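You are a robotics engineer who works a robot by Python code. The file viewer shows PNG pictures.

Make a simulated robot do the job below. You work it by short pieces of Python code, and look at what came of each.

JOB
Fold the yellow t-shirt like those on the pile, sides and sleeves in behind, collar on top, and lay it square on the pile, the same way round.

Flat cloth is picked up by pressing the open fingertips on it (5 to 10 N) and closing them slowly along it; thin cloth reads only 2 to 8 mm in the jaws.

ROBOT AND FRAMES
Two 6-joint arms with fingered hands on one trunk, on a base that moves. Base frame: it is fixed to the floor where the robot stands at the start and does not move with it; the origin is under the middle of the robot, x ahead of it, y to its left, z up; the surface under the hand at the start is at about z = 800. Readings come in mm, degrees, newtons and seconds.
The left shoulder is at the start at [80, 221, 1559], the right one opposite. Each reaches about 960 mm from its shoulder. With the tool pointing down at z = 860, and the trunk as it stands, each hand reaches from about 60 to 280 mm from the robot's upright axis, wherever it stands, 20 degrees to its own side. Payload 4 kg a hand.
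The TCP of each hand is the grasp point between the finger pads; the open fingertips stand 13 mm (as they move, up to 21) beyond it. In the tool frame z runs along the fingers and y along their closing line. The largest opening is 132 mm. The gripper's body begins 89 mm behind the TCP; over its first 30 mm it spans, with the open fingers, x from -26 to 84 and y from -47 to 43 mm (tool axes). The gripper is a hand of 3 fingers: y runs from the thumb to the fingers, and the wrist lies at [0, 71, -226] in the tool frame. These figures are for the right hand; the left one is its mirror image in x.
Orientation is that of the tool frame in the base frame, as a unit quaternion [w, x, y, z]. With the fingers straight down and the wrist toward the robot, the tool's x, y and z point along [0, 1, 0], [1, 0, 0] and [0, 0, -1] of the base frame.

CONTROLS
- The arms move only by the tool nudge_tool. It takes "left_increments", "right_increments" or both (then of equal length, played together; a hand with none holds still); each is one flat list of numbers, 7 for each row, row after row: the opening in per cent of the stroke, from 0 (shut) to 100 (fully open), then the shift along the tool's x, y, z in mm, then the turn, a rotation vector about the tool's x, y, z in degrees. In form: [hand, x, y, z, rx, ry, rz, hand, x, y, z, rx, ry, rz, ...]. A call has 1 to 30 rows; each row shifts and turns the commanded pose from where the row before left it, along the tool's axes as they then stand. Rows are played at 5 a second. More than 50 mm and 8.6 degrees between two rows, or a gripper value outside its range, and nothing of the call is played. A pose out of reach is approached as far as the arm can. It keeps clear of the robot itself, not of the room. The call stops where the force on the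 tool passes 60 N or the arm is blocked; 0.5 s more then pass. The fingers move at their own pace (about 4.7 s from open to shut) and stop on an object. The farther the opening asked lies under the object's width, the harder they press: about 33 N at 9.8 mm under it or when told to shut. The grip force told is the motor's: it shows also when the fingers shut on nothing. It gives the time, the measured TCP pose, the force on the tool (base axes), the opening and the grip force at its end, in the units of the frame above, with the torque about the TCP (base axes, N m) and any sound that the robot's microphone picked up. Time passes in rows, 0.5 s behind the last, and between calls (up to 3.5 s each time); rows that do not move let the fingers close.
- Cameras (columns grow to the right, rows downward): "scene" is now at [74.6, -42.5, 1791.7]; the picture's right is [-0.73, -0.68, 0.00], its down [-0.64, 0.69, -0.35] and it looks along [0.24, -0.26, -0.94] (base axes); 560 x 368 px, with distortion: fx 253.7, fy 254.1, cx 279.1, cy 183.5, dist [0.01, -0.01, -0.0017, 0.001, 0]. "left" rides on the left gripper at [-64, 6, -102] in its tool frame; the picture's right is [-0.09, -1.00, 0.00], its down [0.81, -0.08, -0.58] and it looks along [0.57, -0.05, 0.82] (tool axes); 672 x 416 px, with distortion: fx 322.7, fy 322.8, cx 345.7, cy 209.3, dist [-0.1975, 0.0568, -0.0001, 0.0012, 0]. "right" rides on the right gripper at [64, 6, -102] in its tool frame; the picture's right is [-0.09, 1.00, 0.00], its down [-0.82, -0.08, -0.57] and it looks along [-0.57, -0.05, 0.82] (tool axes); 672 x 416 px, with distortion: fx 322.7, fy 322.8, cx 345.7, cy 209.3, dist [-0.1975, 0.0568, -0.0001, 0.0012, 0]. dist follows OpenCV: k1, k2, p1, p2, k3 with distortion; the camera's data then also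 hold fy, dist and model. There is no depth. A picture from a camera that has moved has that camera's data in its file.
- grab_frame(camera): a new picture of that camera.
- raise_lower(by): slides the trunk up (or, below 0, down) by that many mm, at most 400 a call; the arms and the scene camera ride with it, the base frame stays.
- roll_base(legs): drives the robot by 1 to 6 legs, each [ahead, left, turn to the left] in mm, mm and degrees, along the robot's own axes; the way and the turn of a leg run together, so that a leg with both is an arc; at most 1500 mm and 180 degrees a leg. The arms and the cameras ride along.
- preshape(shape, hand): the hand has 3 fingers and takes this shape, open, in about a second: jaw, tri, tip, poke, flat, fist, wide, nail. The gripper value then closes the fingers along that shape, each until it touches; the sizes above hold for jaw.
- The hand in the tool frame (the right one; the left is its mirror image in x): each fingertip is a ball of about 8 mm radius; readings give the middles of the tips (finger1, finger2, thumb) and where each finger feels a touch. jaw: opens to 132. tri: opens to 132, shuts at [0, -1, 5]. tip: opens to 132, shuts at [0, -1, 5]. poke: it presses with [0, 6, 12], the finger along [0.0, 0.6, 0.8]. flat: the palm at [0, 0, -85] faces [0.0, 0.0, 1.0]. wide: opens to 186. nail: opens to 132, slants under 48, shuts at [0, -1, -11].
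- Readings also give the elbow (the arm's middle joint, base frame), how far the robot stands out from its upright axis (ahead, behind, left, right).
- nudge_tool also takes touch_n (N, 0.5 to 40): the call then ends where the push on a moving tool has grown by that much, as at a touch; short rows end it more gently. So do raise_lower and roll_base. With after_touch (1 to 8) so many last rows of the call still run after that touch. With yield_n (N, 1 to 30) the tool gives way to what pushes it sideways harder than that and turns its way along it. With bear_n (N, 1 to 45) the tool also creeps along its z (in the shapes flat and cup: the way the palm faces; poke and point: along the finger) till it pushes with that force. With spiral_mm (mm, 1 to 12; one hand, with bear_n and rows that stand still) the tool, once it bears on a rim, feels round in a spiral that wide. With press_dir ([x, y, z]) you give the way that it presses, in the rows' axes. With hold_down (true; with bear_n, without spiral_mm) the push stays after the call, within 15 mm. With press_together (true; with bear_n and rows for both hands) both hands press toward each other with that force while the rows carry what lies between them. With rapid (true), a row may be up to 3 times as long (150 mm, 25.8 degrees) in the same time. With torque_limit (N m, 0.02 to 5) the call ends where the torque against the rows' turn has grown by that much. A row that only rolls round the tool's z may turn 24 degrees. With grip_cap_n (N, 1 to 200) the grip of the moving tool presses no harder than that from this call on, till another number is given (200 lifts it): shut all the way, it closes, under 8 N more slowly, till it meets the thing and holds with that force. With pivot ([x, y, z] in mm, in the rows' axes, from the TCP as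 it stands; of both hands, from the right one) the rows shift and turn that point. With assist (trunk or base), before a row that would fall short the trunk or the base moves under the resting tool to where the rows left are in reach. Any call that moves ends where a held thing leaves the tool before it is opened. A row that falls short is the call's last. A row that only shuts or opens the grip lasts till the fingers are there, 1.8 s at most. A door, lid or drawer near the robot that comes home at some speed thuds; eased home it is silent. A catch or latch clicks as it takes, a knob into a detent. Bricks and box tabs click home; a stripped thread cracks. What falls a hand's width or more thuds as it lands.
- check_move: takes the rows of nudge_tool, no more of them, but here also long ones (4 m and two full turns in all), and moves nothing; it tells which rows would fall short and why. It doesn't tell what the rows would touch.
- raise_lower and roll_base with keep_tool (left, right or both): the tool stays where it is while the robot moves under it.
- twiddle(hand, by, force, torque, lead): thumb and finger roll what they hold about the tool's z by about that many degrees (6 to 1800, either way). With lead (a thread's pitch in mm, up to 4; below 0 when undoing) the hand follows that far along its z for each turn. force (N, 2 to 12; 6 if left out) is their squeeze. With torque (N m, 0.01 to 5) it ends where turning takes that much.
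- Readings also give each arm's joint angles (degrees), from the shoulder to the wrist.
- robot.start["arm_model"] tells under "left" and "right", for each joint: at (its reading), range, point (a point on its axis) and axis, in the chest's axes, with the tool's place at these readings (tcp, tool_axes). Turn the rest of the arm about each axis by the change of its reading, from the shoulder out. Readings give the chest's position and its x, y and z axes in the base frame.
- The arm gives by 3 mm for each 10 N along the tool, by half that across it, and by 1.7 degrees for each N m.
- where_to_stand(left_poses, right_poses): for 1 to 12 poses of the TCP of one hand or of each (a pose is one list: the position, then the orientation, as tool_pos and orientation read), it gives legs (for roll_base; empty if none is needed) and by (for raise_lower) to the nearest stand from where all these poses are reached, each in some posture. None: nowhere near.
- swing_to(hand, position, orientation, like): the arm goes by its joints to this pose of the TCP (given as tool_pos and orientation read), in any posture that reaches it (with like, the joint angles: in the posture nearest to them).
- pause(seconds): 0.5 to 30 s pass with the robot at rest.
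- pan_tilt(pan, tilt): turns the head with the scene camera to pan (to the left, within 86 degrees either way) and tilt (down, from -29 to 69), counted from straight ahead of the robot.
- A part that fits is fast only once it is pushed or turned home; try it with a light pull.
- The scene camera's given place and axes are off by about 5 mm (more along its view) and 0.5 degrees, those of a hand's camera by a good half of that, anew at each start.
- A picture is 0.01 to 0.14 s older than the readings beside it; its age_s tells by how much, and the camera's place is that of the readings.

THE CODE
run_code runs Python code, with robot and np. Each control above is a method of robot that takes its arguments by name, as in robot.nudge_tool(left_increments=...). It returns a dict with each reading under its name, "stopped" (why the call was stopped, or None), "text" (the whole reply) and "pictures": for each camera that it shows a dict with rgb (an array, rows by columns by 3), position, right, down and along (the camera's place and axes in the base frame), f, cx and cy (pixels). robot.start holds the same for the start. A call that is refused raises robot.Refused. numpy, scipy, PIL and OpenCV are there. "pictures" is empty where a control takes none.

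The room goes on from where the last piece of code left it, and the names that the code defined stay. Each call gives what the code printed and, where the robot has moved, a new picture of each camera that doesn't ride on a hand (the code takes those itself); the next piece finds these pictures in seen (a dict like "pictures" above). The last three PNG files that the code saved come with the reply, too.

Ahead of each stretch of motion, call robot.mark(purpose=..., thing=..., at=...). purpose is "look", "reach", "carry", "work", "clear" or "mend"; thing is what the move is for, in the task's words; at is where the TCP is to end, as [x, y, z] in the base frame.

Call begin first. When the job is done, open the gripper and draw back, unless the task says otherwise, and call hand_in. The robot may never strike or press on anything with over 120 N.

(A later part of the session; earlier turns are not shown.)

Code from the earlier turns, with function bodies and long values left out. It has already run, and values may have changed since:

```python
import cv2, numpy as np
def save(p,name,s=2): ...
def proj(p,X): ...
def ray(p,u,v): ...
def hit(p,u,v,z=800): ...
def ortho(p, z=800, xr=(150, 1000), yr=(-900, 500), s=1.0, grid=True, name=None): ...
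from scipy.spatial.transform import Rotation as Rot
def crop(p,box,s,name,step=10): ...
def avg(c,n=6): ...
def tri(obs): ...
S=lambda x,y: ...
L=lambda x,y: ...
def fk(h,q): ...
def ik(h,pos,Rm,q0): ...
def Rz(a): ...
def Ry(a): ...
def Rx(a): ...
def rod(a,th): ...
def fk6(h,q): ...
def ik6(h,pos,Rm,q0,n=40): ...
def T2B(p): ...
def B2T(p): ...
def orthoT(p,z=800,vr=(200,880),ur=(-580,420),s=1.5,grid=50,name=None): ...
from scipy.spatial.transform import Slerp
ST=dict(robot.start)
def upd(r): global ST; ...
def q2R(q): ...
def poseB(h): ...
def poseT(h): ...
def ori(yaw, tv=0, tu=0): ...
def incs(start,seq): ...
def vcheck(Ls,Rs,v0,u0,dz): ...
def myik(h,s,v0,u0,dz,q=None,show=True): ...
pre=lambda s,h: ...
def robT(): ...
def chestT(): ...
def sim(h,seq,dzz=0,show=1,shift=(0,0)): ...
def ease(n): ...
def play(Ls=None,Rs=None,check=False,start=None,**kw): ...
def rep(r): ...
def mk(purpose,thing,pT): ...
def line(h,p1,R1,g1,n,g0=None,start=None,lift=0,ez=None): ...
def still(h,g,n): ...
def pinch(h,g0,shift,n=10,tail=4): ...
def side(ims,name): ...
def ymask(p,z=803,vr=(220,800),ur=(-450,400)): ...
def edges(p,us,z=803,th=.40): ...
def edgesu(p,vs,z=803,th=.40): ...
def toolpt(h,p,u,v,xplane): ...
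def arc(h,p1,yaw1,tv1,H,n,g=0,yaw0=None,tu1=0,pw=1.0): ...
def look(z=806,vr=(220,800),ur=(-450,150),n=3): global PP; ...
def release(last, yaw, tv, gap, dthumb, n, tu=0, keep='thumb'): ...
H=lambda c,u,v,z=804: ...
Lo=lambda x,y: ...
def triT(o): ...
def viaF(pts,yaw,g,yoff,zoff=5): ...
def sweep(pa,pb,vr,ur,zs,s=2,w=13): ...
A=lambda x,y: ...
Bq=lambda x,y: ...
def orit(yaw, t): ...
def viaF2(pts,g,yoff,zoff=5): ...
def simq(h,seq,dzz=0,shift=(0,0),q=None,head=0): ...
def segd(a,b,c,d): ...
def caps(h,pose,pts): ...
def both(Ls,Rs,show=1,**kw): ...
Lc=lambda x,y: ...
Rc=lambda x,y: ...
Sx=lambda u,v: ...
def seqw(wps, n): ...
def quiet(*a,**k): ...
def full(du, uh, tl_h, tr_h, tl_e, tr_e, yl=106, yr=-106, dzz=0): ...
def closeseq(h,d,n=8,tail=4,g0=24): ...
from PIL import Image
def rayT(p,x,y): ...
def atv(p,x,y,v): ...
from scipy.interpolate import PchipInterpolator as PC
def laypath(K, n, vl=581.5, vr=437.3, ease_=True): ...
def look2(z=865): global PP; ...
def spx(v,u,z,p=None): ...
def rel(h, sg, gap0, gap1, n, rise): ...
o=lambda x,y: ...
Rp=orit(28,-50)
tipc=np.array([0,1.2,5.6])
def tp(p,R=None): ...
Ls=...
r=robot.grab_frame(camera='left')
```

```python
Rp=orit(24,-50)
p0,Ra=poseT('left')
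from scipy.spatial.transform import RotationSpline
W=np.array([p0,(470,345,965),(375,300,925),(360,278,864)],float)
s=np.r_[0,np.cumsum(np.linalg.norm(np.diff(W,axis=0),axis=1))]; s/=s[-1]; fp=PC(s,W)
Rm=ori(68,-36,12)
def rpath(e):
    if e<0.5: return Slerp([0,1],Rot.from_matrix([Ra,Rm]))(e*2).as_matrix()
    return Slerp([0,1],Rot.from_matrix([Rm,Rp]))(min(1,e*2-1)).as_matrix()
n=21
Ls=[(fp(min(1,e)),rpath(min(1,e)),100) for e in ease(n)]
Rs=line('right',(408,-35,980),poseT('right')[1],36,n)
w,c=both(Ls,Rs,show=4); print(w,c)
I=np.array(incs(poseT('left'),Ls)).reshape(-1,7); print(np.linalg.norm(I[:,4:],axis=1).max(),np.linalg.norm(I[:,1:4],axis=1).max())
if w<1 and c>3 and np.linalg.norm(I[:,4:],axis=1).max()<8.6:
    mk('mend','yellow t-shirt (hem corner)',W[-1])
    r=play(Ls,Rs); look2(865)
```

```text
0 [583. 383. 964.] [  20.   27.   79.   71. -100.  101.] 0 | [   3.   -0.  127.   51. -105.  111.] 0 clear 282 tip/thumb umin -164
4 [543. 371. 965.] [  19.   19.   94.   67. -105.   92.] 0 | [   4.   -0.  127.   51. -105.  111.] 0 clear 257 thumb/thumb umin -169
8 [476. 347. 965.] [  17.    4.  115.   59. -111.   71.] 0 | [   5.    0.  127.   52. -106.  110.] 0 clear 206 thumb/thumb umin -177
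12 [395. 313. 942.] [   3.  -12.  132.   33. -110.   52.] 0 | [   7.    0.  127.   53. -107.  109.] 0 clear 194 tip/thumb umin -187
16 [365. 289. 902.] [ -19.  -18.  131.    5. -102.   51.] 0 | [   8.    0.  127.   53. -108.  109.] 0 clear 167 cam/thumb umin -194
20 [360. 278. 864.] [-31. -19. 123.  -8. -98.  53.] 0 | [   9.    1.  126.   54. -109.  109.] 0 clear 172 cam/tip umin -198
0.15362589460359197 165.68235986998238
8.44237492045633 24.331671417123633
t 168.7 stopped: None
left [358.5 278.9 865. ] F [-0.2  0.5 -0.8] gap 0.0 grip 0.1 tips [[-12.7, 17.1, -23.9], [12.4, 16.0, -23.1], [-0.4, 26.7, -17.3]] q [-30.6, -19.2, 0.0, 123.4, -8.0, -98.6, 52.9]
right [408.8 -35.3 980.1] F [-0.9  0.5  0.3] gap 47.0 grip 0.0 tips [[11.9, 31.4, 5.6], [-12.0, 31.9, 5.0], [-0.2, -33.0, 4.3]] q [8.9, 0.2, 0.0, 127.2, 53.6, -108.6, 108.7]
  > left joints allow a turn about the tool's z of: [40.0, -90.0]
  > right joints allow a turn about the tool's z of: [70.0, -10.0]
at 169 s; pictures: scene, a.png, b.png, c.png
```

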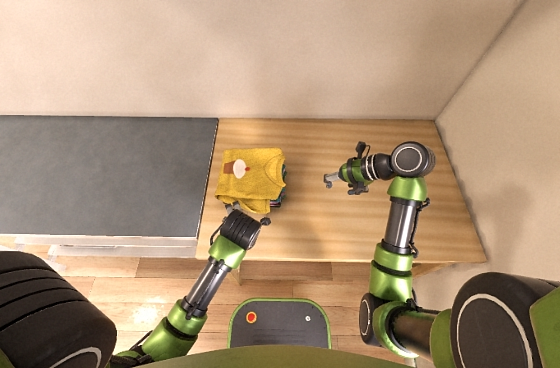

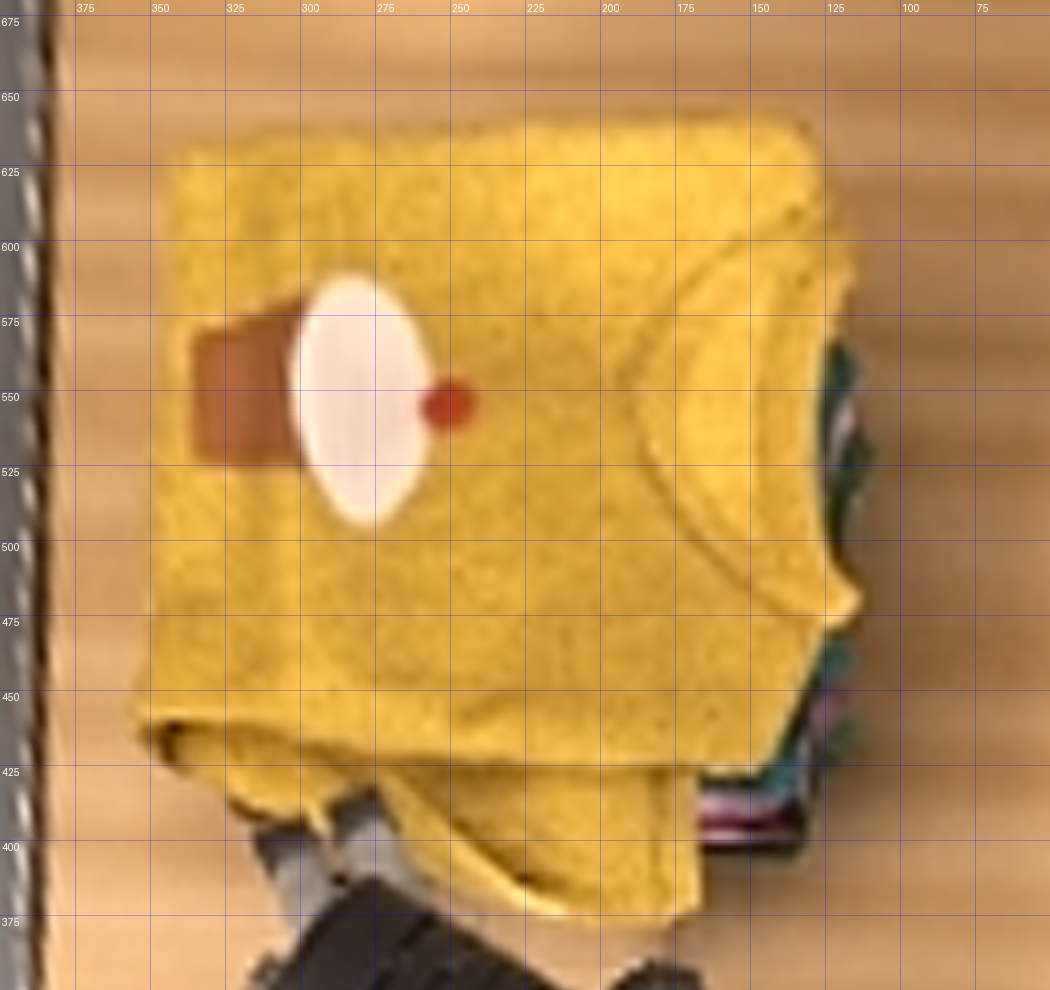

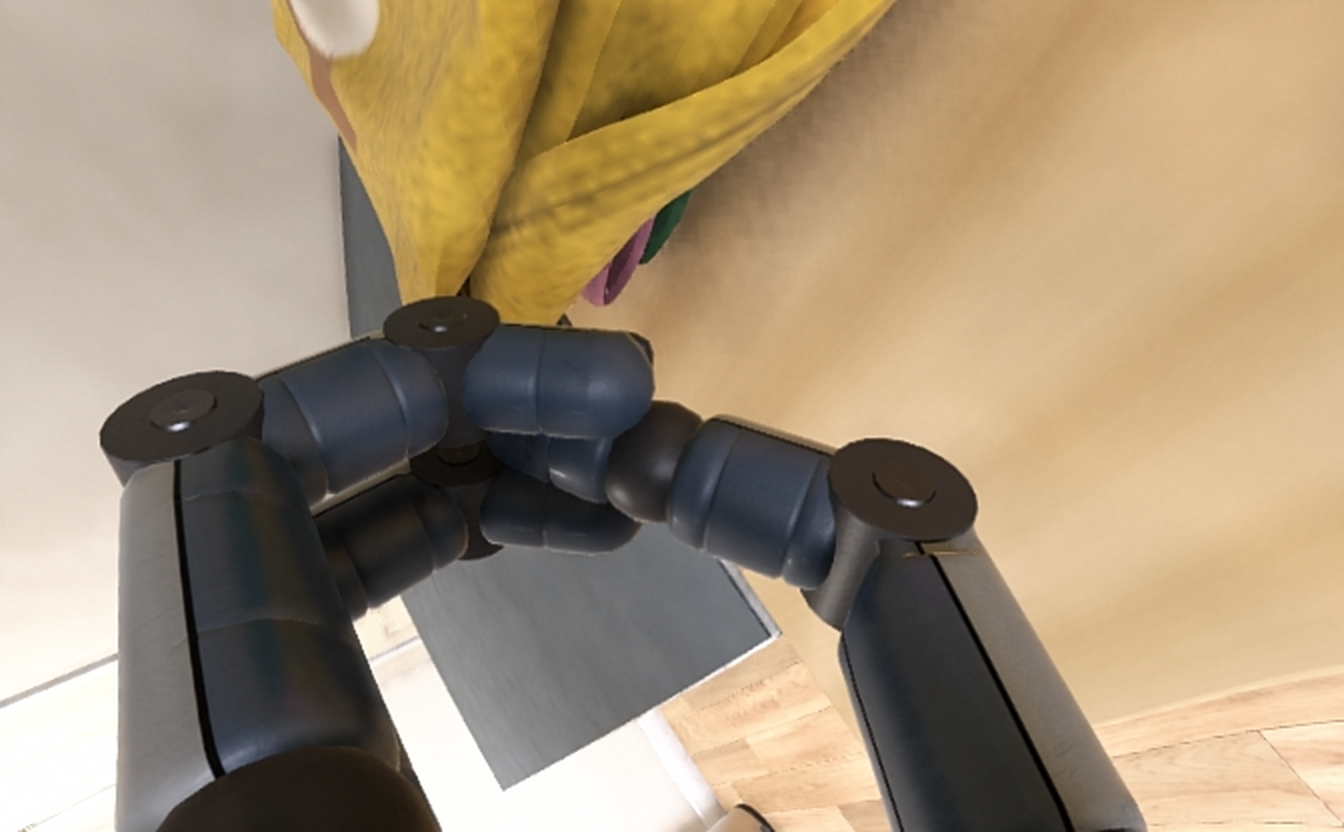

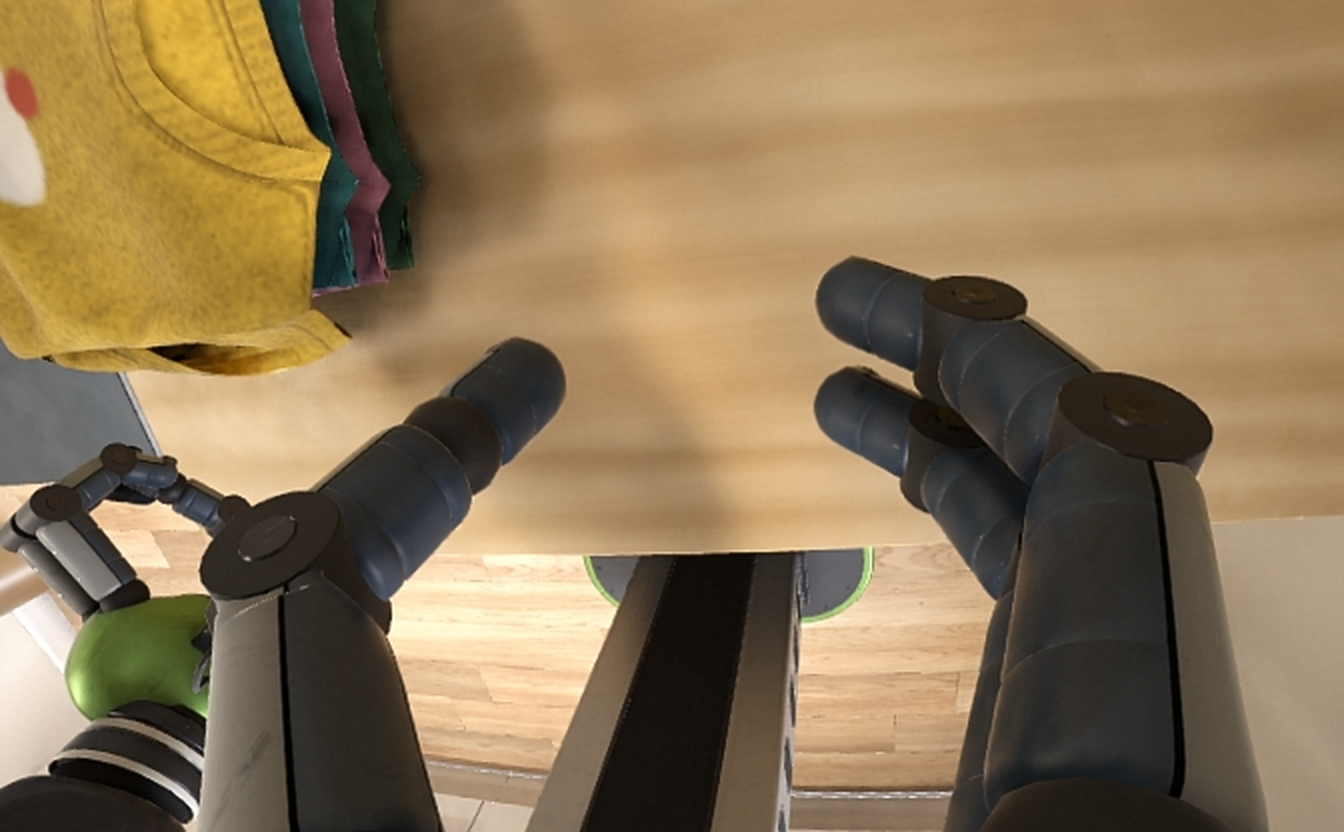

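```python
Rp=orit(24,-58)
mk('mend','yellow t-shirt (hem corner)',(366,280,893))
Ls=line('left',(366,280,893),Rp,100,4)
print(quiet(Ls,still('right',36,4)))
r=play(Ls,None)
r=upd(robot.preshape(shape='jaw',hand='left')); rep(r)
look2(865)
```

```text
(np.float64(0.09408998872032523), np.float64(164.6401911599392))
t 170.1 stopped: None
left [366.6 280.2 892.9] F [-0.6  0.3 -2.2] gap 0.0 grip 0.0 tips [[-12.7, 17.1, -23.9], [11.5, 17.1, -26.0], [-0.4, 26.7, -17.3]] q [-34.7, -20.8, 0.0, 125.7, -15.4, -94.7, 55.9]
right [408.8 -35.2 980.1] F [-0.9  0.8  0.4] gap 47.0 grip 0.0 tips [[11.9, 31.4, 5.6], [-12.0, 31.9, 5.0], [-0.2, -33.0, 4.3]] q [8.8, 0.3, 0.0, 127.2, 53.6, -108.6, 108.7]
  > left joints allow a turn about the tool's z of: [40.0, -90.0]
t 171.0 stopped: None
left [366.5 280.1 892.8] F [-0.5  0.5 -2. ] gap 132.0 grip 0.0 tips [[-11.3, 74.8, 6.0], [11.6, 76.2, 4.5], [-0.4, -74.5, 5.0]] q [-34.7, -20.8, 0.0, 125.7, -15.4, -94.7, 55.9]
right [408.8 -35.3 980.1] F [-1.   0.2  0.2] gap 47.0 grip 0.0 tips [[11.9, 31.4, 5.6], [-12.0, 31.9, 5.0], [-0.2, -33.0, 4.3]] q [8.9, 0.3, 0.0, 127.2, 53.6, -108.6, 108.7]
at 171 s; pictures: scene, a.png, b.png, c.png
```

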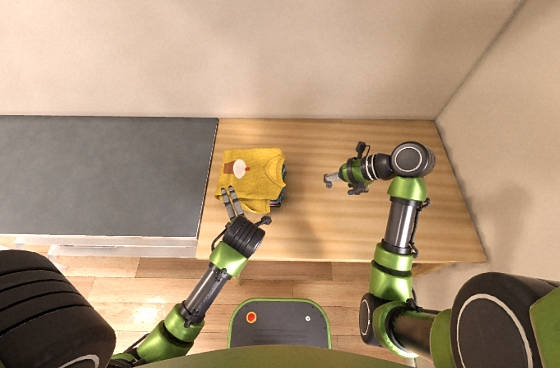

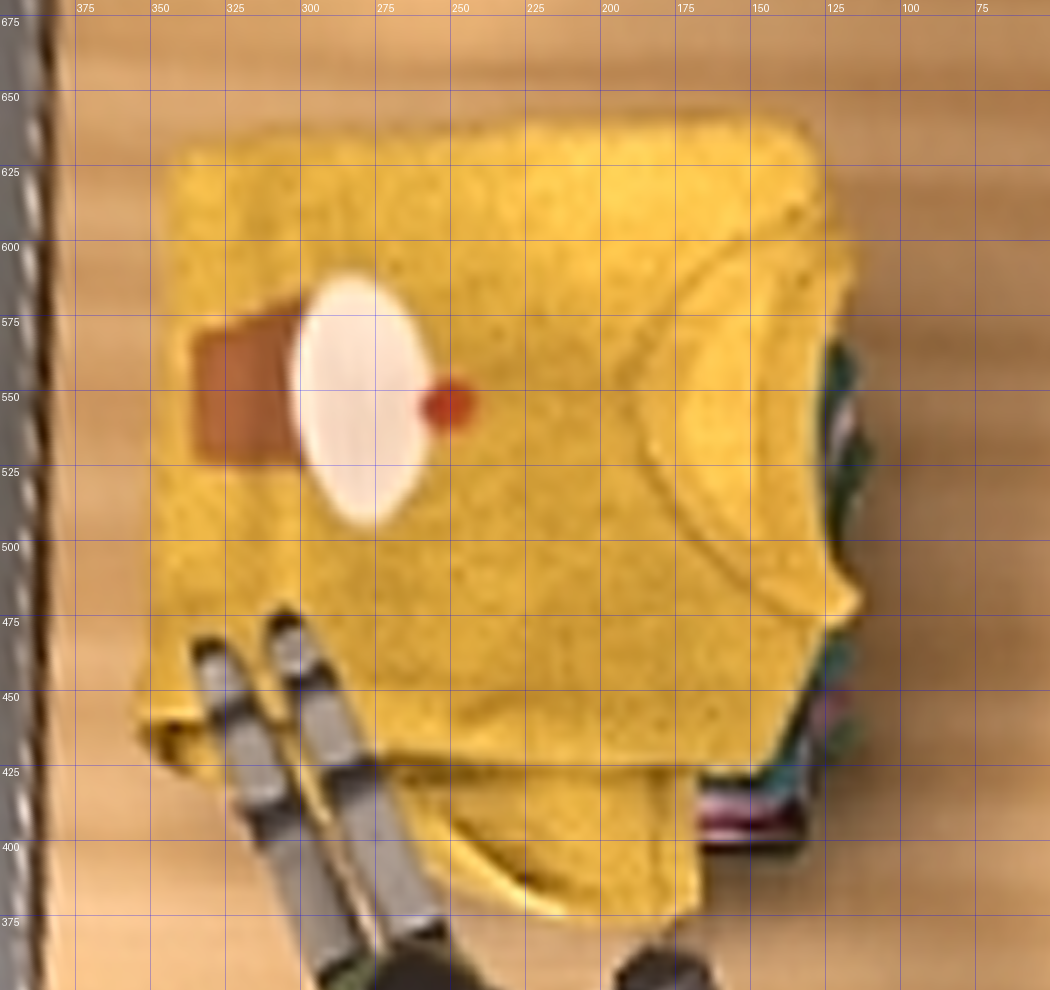

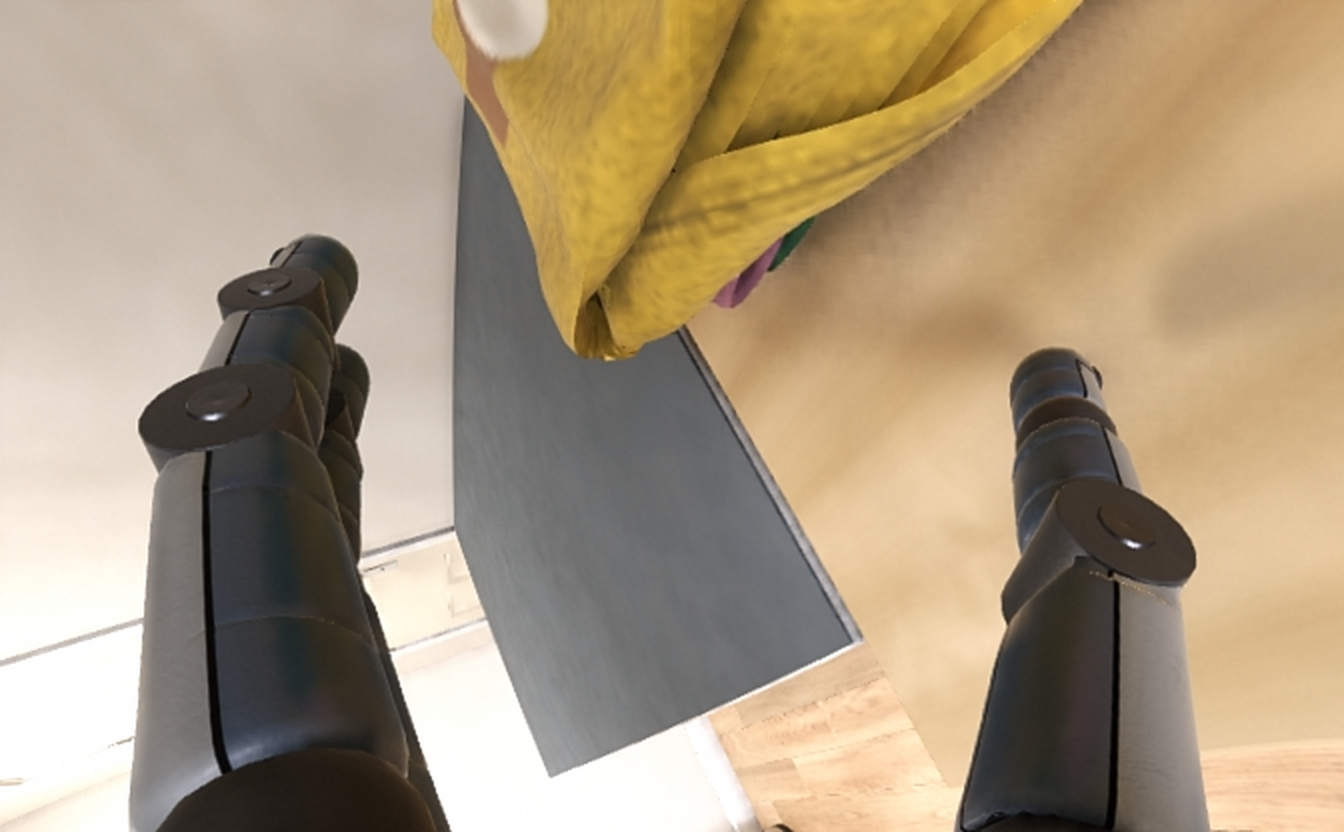

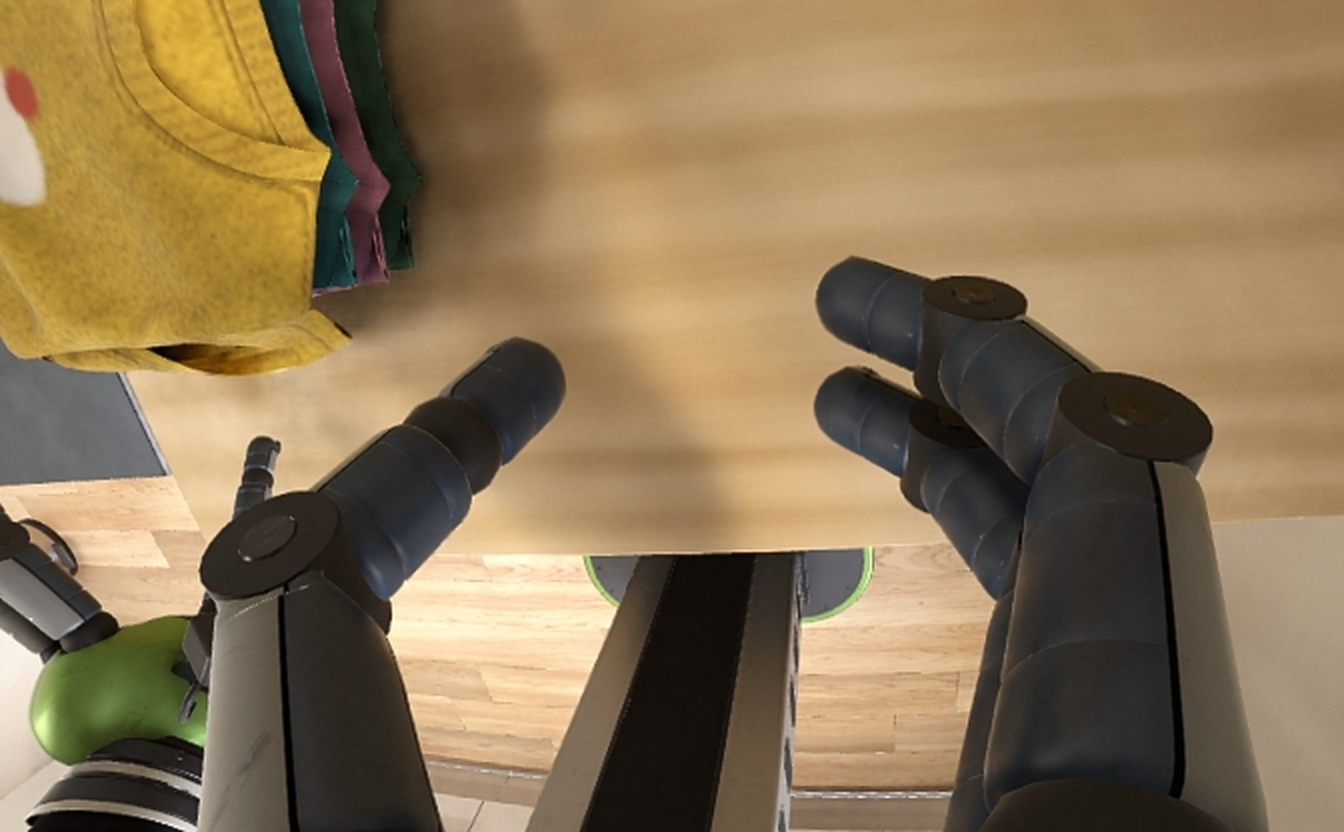

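```python
G=47; th=np.array([0,-39,4.5])
def tpath(W,n,R=None,g=G):
    R=Rp if R is None else R
    W=np.array(W,float); s=np.r_[0,np.cumsum(np.linalg.norm(np.diff(W,axis=0),axis=1))]; f=PC(s/s[-1],W)
    return [(f(min(1,e))-R@th,R,g) for e in ease(n)]
def thumbT(h='left'):
    p,R=poseT(h); return p+R@np.array(ST[h+'_fingertips'][2])
mk('mend','yellow t-shirt (hem corner)',np.array((421,262,863))-Rp@th)
A_=line('left',np.array((384,272,849))-Rp@th,Rp,G,12,g0=92)
for i in range(len(A_)): A_[i]=(A_[i][0],A_[i][1],max(G,100-(i+1)*4.8))
B_=tpath([(384,272,849),(404,269,855),(421,262,863)],8)
Ls=A_+B_
w,c=quiet(Ls,still('right',36,len(Ls))); print(w,c)
if w<1 and c>3:
    r=play(Ls,None); print(thumbT()); look2(865)
```

```text
0.08275603160944814 132.41704391527105
t 175.5 stopped: None
left [435.8 269.3 897.7] F [-0.8  0.6 -1.9] gap 62.5 grip 0.1 tips [[-12.2, 39.4, 4.7], [12.0, 38.6, 6.1], [-0.7, -41.4, 3.8]] q [-28.9, -10.0, 0.0, 118.1, -14.1, -96.9, 49.7]
right [408.7 -35.3 980.1] F [-0.7  0.1  0.2] gap 47.0 grip 0.1 tips [[11.9, 31.4, 5.6], [-12.0, 31.9, 5.0], [-0.2, -33.0, 4.3]] q [8.9, 0.2, 0.0, 127.3, 53.6, -108.6, 108.7]
  > left joints allow a turn about the tool's z of: [230.0, -100.0]
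[418.71104504 260.97039793 860.71970009]
at 176 s; pictures: scene, a.png, b.png, c.png
```

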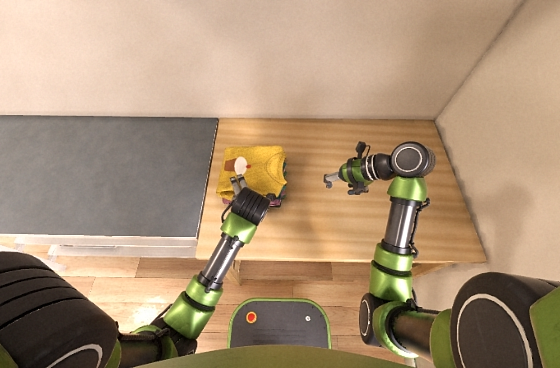

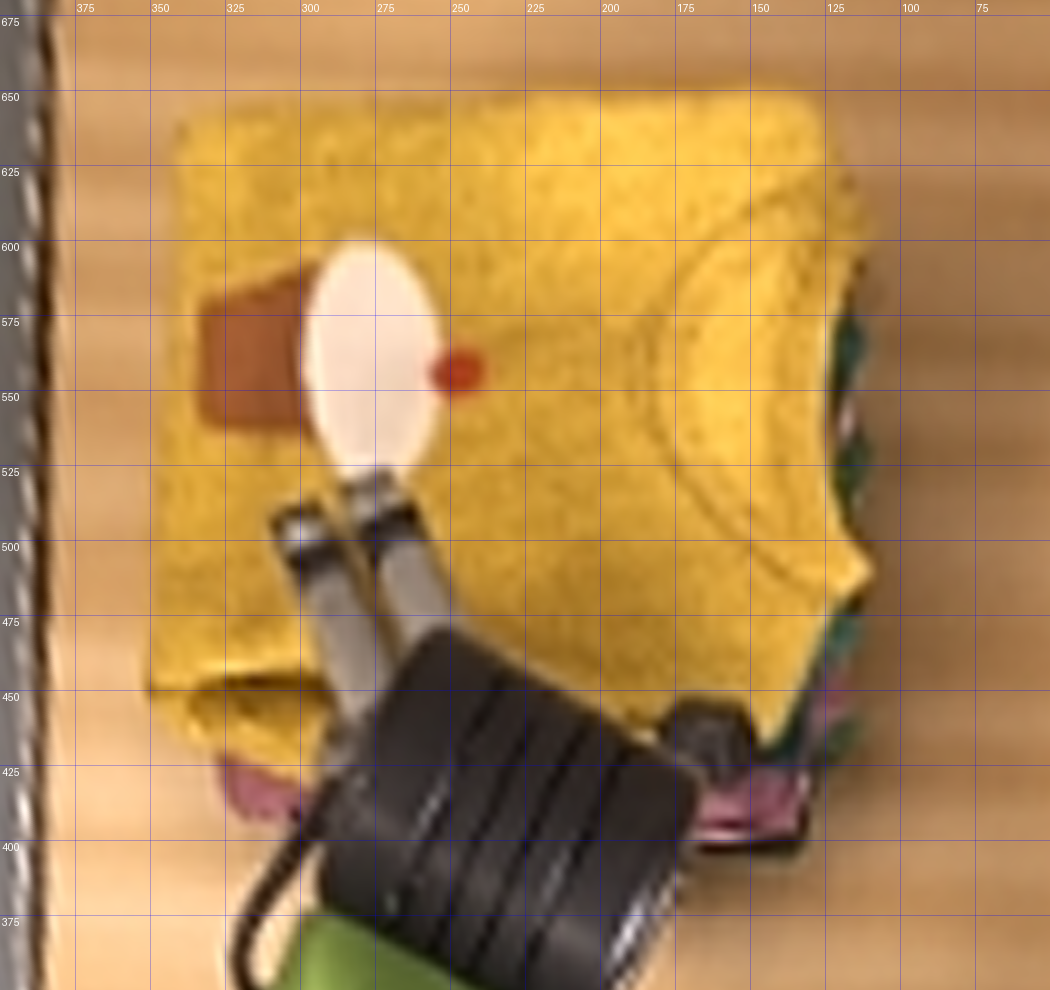

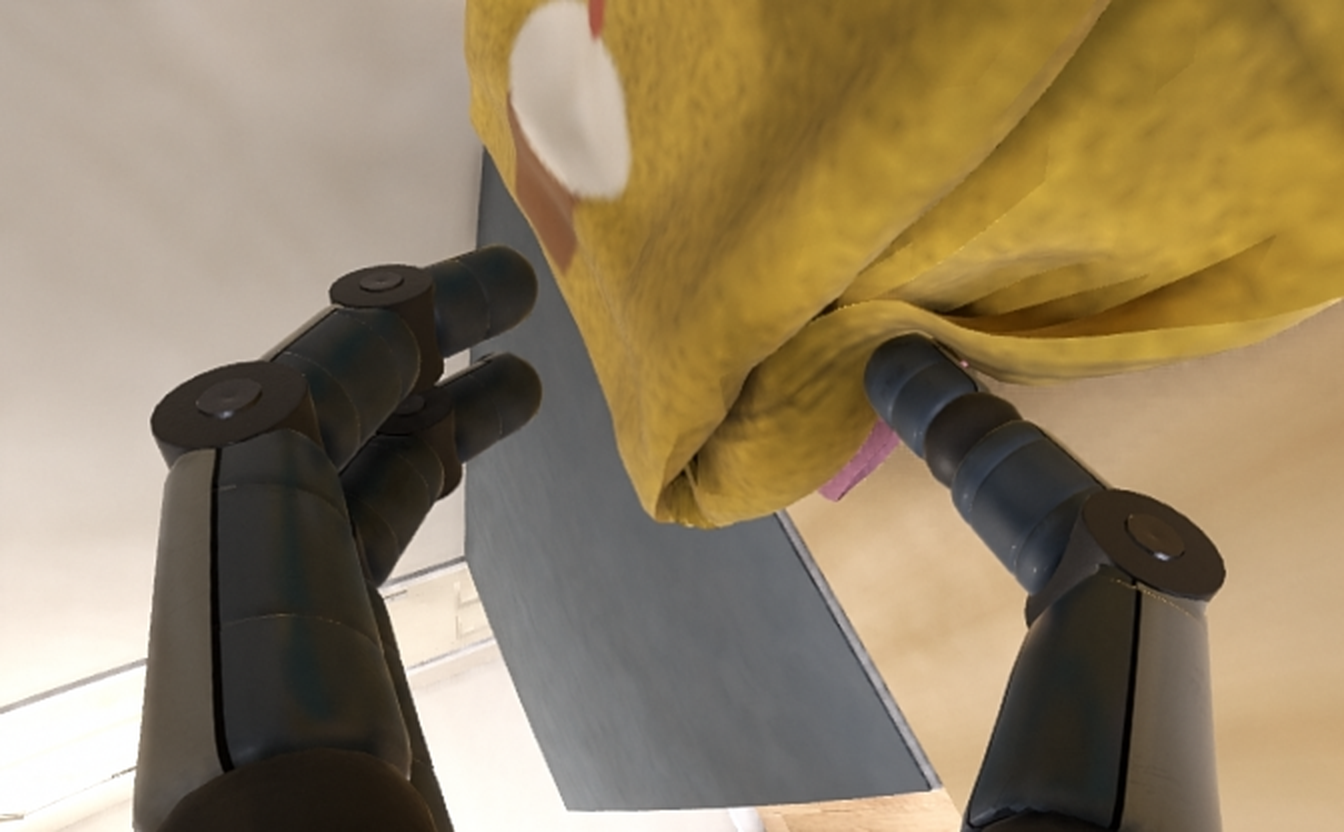

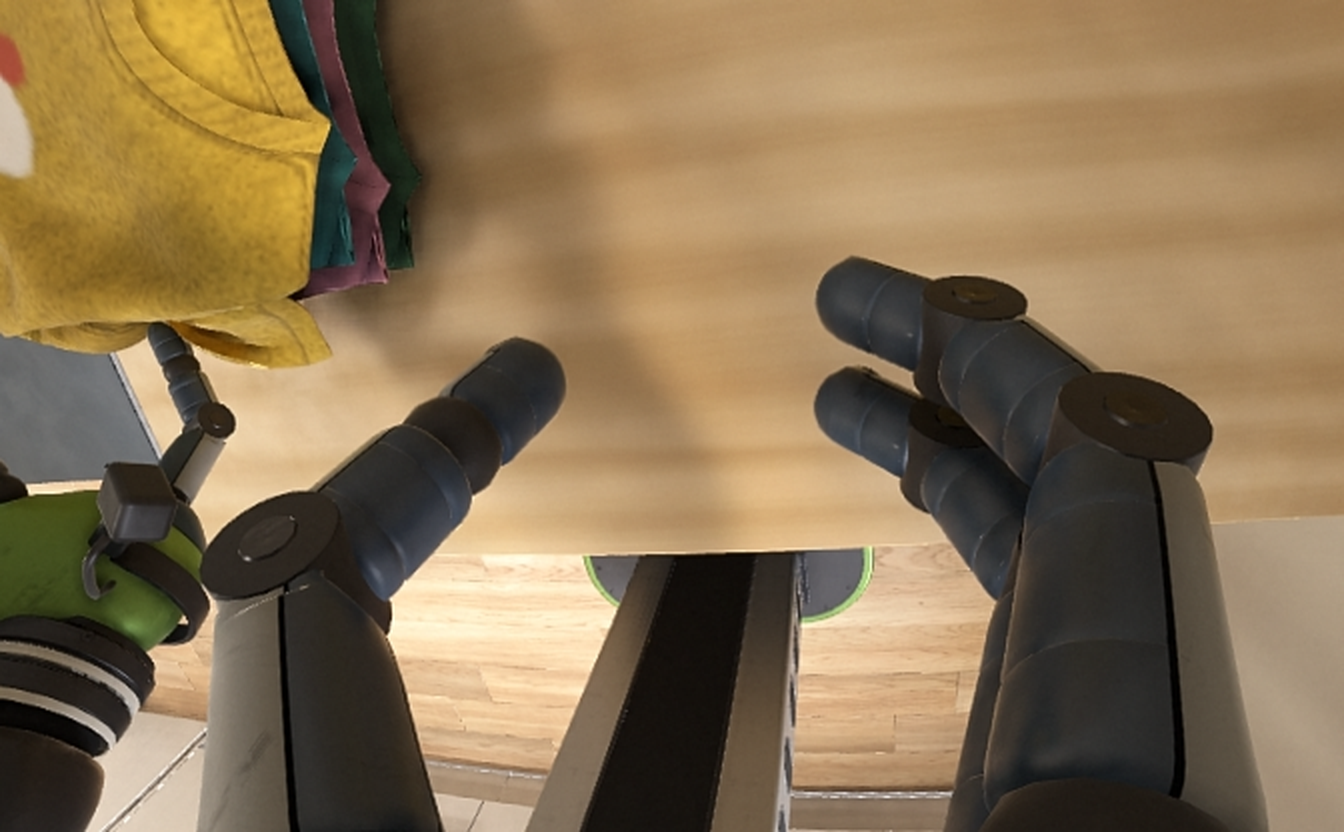

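```python
def Rroll(psi,dip,rho):
    z=Rz(psi)@np.array([np.cos(np.radians(dip)),0,-np.sin(np.radians(dip))])
    up=Rz(psi)@np.array([np.sin(np.radians(dip)),0,np.cos(np.radians(dip))]); lf=Rz(psi)@np.array([0,1.,0])
    y=up*np.cos(np.radians(rho))+lf*np.sin(np.radians(rho)); return np.c_[np.cross(y,z),y,z]
print(np.abs(Rroll(24,32,0)-orit(24,-58)).max())
thO=np.array([0,-74.5,5])
for psi,dip,rho in [(0,22,45),(10,25,45),(0,28,40),(-10,22,45)]:
    Rq=Rroll(psi,dip,rho); TP=lambda p:(np.array(p,float)-Rq@thO,Rq,100)
    Rr=orit(-118,38)
    Ls=seqw([(poseT('left')[0],poseT('left')[1],47),TP((372,195,822)),TP((405,192,822)),TP((420,192,885)),TP((468,190,874)),TP((440,190,876))],3)
    Rs=seqw([(poseT('right')[0],poseT('right')[1],36),((446,146,878),Rr,20),((505,170,935),Rr,0),((505,170,935),Rr,0),((505,170,935),Rr,0),((446,146,885),Rr,0)],3)
    print(psi,dip,rho,np.round(quiet(Ls,Rs),1), np.degrees(Rot.from_matrix(poseT('left')[1].T@Rq).magnitude()).round(0))
Rq=Rroll(0,22,45); TP=lambda p:(np.array(p,float)-Rq@thO,Rq,100)
Ls=seqw([(poseT('left')[0],poseT('left')[1],47),TP((372,195,822)),TP((405,192,822)),TP((420,192,885)),TP((468,190,874)),TP((440,190,876))],3)
both(Ls,Rs)
print([(Ls[5][0]+Rq@np.array(t)).round(0).tolist() for t in ([12,75,5],[-12,75,5],[0,-84,-43],[-64,6,-102],[0,71,-226])])
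```

```text
2.220446049250313e-16
0 22 45 [  0.2 -35.4] 41.0
10 25 45 [  0.2 -31. ] 41.0
0 28 40 [  0.2 -42.1] 35.0
-10 22 45 [  0.2 -40.8] 43.0
0 [420. 262. 889.] [-26. -17. 122.  -5. -82.  51.] 0 | [  3.  -3. 121.  56. -92. 111.] 0 clear 98 cam/thumb umin -167
1 [403. 255. 881.] [-23. -25. 123.   5. -66.  49.] 0 | [ -3.  -6. 113.  61. -73. 111.] 0 clear 62 tip/tip umin -138
2 [387. 248. 873.] [-19. -31. 120.  20. -49.  39.] 0 | [-10.  -7. 104.  70. -55. 108.] 0 clear -4 tip/tip umin -139
3 [398. 247. 873.] [-18. -29. 119.  21. -50.  39.] 0 | [-11.  -3. 103.  68. -55. 111.] 0 clear 0 tip/tip umin -135
4 [409. 246. 873.] [-17. -27. 118.  21. -51.  38.] 0 | [-11.  -0. 103.  66. -56. 115.] 0 clear 9 tip/tip umin -130
5 [420. 245. 873.] [-17. -25. 117.  21. -52.  38.] 0 | [-12.   3. 102.  64. -57. 118.] 0 clear 17 tip/tip umin -125
6 [425. 245. 894.] [-16. -25. 120.  20. -55.  39.] 0 | [-12.   3. 102.  64. -57. 118.] 0 clear 5 tip/tip umin -125
7 [430. 245. 915.] [-16. -24. 123.  20. -59.  40.] 0 | [-12.   3. 102.  64. -57. 118.] 0 clear -4 tip/tip umin -125
8 [435. 245. 936.] [-15. -23. 126.  19. -63.  41.] 0 | [-12.   3. 102.  64. -57. 118.] 0 clear -10 tip/tip umin -125
9 [451. 244. 932.] [-15. -20. 124.  20. -63.  40.] 0 | [-12.   3. 102.  64. -57. 118.] 0 clear -20 tip/tip umin -125
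10 [467. 243. 928.] [-14. -18. 121.  20. -63.  40.] 0 | [-12.   3. 102.  64. -57. 118.] 0 clear -29 tip/tip umin -125
11 [483. 243. 925.] [-13. -16. 119.  21. -63.  39.] 0 | [-12.   3. 102.  64. -57. 118.] 0 clear -35 tip/tip umin -125
12 [474. 243. 925.] [-14. -17. 120.  21. -63.  39.] 0 | [-11.  -0. 103.  65. -56. 115.] 0 clear -30 tip/tip umin -130
13 [464. 243. 926.] [-14. -18. 121.  20. -63.  40.] 0 | [-11.  -3. 104.  67. -56. 112.] 0 clear -20 tip/tip umin -135
14 [455. 243. 927.] [-15. -20. 122.  20. -62.  40.] 0 | [-10.  -7. 105.  69. -55. 109.] 0 clear -10 tip/thumb umin -139
[[441.0, 306.0, 912.0], [448.0, 289.0, 928.0], [358.0, 185.0, 834.0], [344.0, 204.0, 957.0], [229.0, 295.0, 1004.0]]
at 176 s; pictures: none, as the robot has not moved
```

```python
def caps(h,pose,pts):
    p,R,g=pose; sx=1 if h=='right' else -1; w=lambda x:np.array(p)+R@np.array(x,float)
    yt=8+g*0.66; yk=37+38*(g/100)**0.8
    d={'fore':(pts[2],pts[3],52),'fore2':(pts[3],pts[4],48),'wrist':(pts[4],pts[4],62),'neck':(pts[4],pts[5],42),'body':(pts[5],w([0,0,-115]),44),
      'cam':(w([30*sx,6,-115]),w([75*sx,6,-108]),18),'back':(w([-30*sx,0,-125]),w([-35*sx,0,-125]),14)}
    for nm,x,s in (('f1',12,1),('f2',-12,1),('th',0,-1)):
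        d[nm+'d']=(w([x,s*yt,5]),w([x,s*yk,-43]),11); d[nm+'p']=(w([x,s*yk,-43]),w([x,s*28,-92]),14)
    return d
both(Ls,Rs)
```

```text
0 [420. 262. 889.] [-26. -17. 122.  -5. -82.  51.] 0 | [  3.  -3. 121.  56. -92. 111.] 0 clear 101 cam/thp umin -167
1 [403. 255. 881.] [-23. -25. 123.   5. -66.  49.] 0 | [ -3.  -6. 113.  61. -73. 111.] 0 clear 96 cam/thp umin -138
2 [387. 248. 873.] [-19. -31. 120.  20. -49.  39.] 0 | [-10.  -7. 104.  70. -55. 108.] 0 clear 67 thd/f2d umin -139
3 [398. 247. 873.] [-18. -29. 119.  21. -50.  39.] 0 | [-11.  -3. 103.  68. -55. 111.] 0 clear 78 thd/f2d umin -135
4 [409. 246. 873.] [-17. -27. 118.  21. -51.  38.] 0 | [-11.  -0. 103.  66. -56. 115.] 0 clear 95 thd/f2d umin -130
5 [420. 245. 873.] [-17. -25. 117.  21. -52.  38.] 0 | [-12.   3. 102.  64. -57. 118.] 0 clear 102 f2d/f2d umin -125
6 [425. 245. 894.] [-16. -25. 120.  20. -55.  39.] 0 | [-12.   3. 102.  64. -57. 118.] 0 clear 96 cam/body umin -125
7 [430. 245. 915.] [-16. -24. 123.  20. -59.  40.] 0 | [-12.   3. 102.  64. -57. 118.] 0 clear 79 thd/f2d umin -125
8 [435. 245. 936.] [-15. -23. 126.  19. -63.  41.] 0 | [-12.   3. 102.  64. -57. 118.] 0 clear 64 thd/f2d umin -125
9 [451. 244. 932.] [-15. -20. 124.  20. -63.  40.] 0 | [-12.   3. 102.  64. -57. 118.] 0 clear 53 thd/f2d umin -125
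10 [467. 243. 928.] [-14. -18. 121.  20. -63.  40.] 0 | [-12.   3. 102.  64. -57. 118.] 0 clear 44 thd/f2d umin -125
11 [483. 243. 925.] [-13. -16. 119.  21. -63.  39.] 0 | [-12.   3. 102.  64. -57. 118.] 0 clear 38 thd/f2d umin -125
12 [474. 243. 925.] [-14. -17. 120.  21. -63.  39.] 0 | [-11.  -0. 103.  65. -56. 115.] 0 clear 23 thd/f2d umin -130
13 [464. 243. 926.] [-14. -18. 121.  20. -63.  40.] 0 | [-11.  -3. 104.  67. -56. 112.] 0 clear 16 thd/f2d umin -135
14 [455. 243. 927.] [-15. -20. 122.  20. -62.  40.] 0 | [-10.  -7. 105.  69. -55. 109.] 0 clear 17 thd/thd umin -139
at 176 s; pictures: none, as the robot has not moved
```

```python
Rq=Rroll(0,22,45); Rr=orit(-118,38)
thg=lambda g:np.array([0,-(8+0.665*g),5])
t0=thumbT(); Ra=poseT('left')[1]
W=np.array([t0,(385,262,853),(364,235,834),(368,197,823)],float); s=np.r_[0,np.cumsum(np.linalg.norm(np.diff(W,axis=0),axis=1))]; f=PC(s/s[-1],W)
n=15; sl=Slerp([0,1],Rot.from_matrix([Ra,Rq])); Ls=[]
for i,e in enumerate(ease(n)):
    e=min(1,e); g=min(100,50+(i+1)*4.2); R=sl(e).as_matrix(); Ls.append((f(e)-R@thg(g),R,g))
Rs=line('right',(424,100,905),Rr,26,n,g0=36)
w,c=both(Ls,Rs,show=4); print(w,c)
if w<1 and c>3:
    mk('mend','yellow t-shirt (hem corner)',Ls[-1][0])
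    r=play(Ls,Rs); print(thumbT()); look2(875)
```

```text
0 [431. 270. 900.] [-28. -11. 119. -13. -96.  50.] 0 | [   8.    0.  126.   54. -107.  109.] 0 clear 134 cam/thp umin -197
4 [408. 280. 903.] [-25. -19. 125.  -6. -87.  49.] 0 | [  7.  -3. 123.  57. -97. 111.] 0 clear 133 cam/thp umin -186
8 [382. 271. 887.] [-21. -29. 126.   5. -66.  47.] 0 | [  3.  -7. 118.  62. -80. 112.] 0 clear 133 cam/thp umin -163
12 [382. 256. 877.] [-18. -31. 122.  17. -53.  41.] 0 | [ -1. -10. 113.  68. -67. 110.] 0 clear 125 cam/thp umin -141
14 [383. 250. 874.] [-18. -31. 121.  20. -49.  39.] 0 | [ -2. -11. 112.  70. -64. 109.] 0 clear 107 thd/f2d umin -139
0.1804279360487711 106.90850073443238
t 179.2 stopped: None
left [383.8 250.  873.8] F [-0.8 -0.9 -0.8] gap 131.0 grip 0.1 tips [[-12.3, 73.4, 4.7], [11.8, 74.5, 4.7], [0.3, -75.0, 4.7]] q [-18.7, -31.6, 0.0, 121.1, 19.9, -48.4, 38.6]
right [422.5 101.3 905.3] F [-0.2 -1.1  0.5] gap 34.5 grip 0.1 tips [[12.4, 24.8, 4.6], [-11.4, 25.8, 4.5], [-0.3, -26.7, 4.1]] q [-2.6, -11.3, 0.0, 112.7, 70.3, -63.6, 109.4]
  > left joints allow a turn about the tool's z of: [250.0, -70.0]
  > right joints allow a turn about the tool's z of: [40.0, -80.0]
[368.38758854 197.58990897 822.22374634]
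at 179 s; pictures: scene, a.png, b.png, c.png
```

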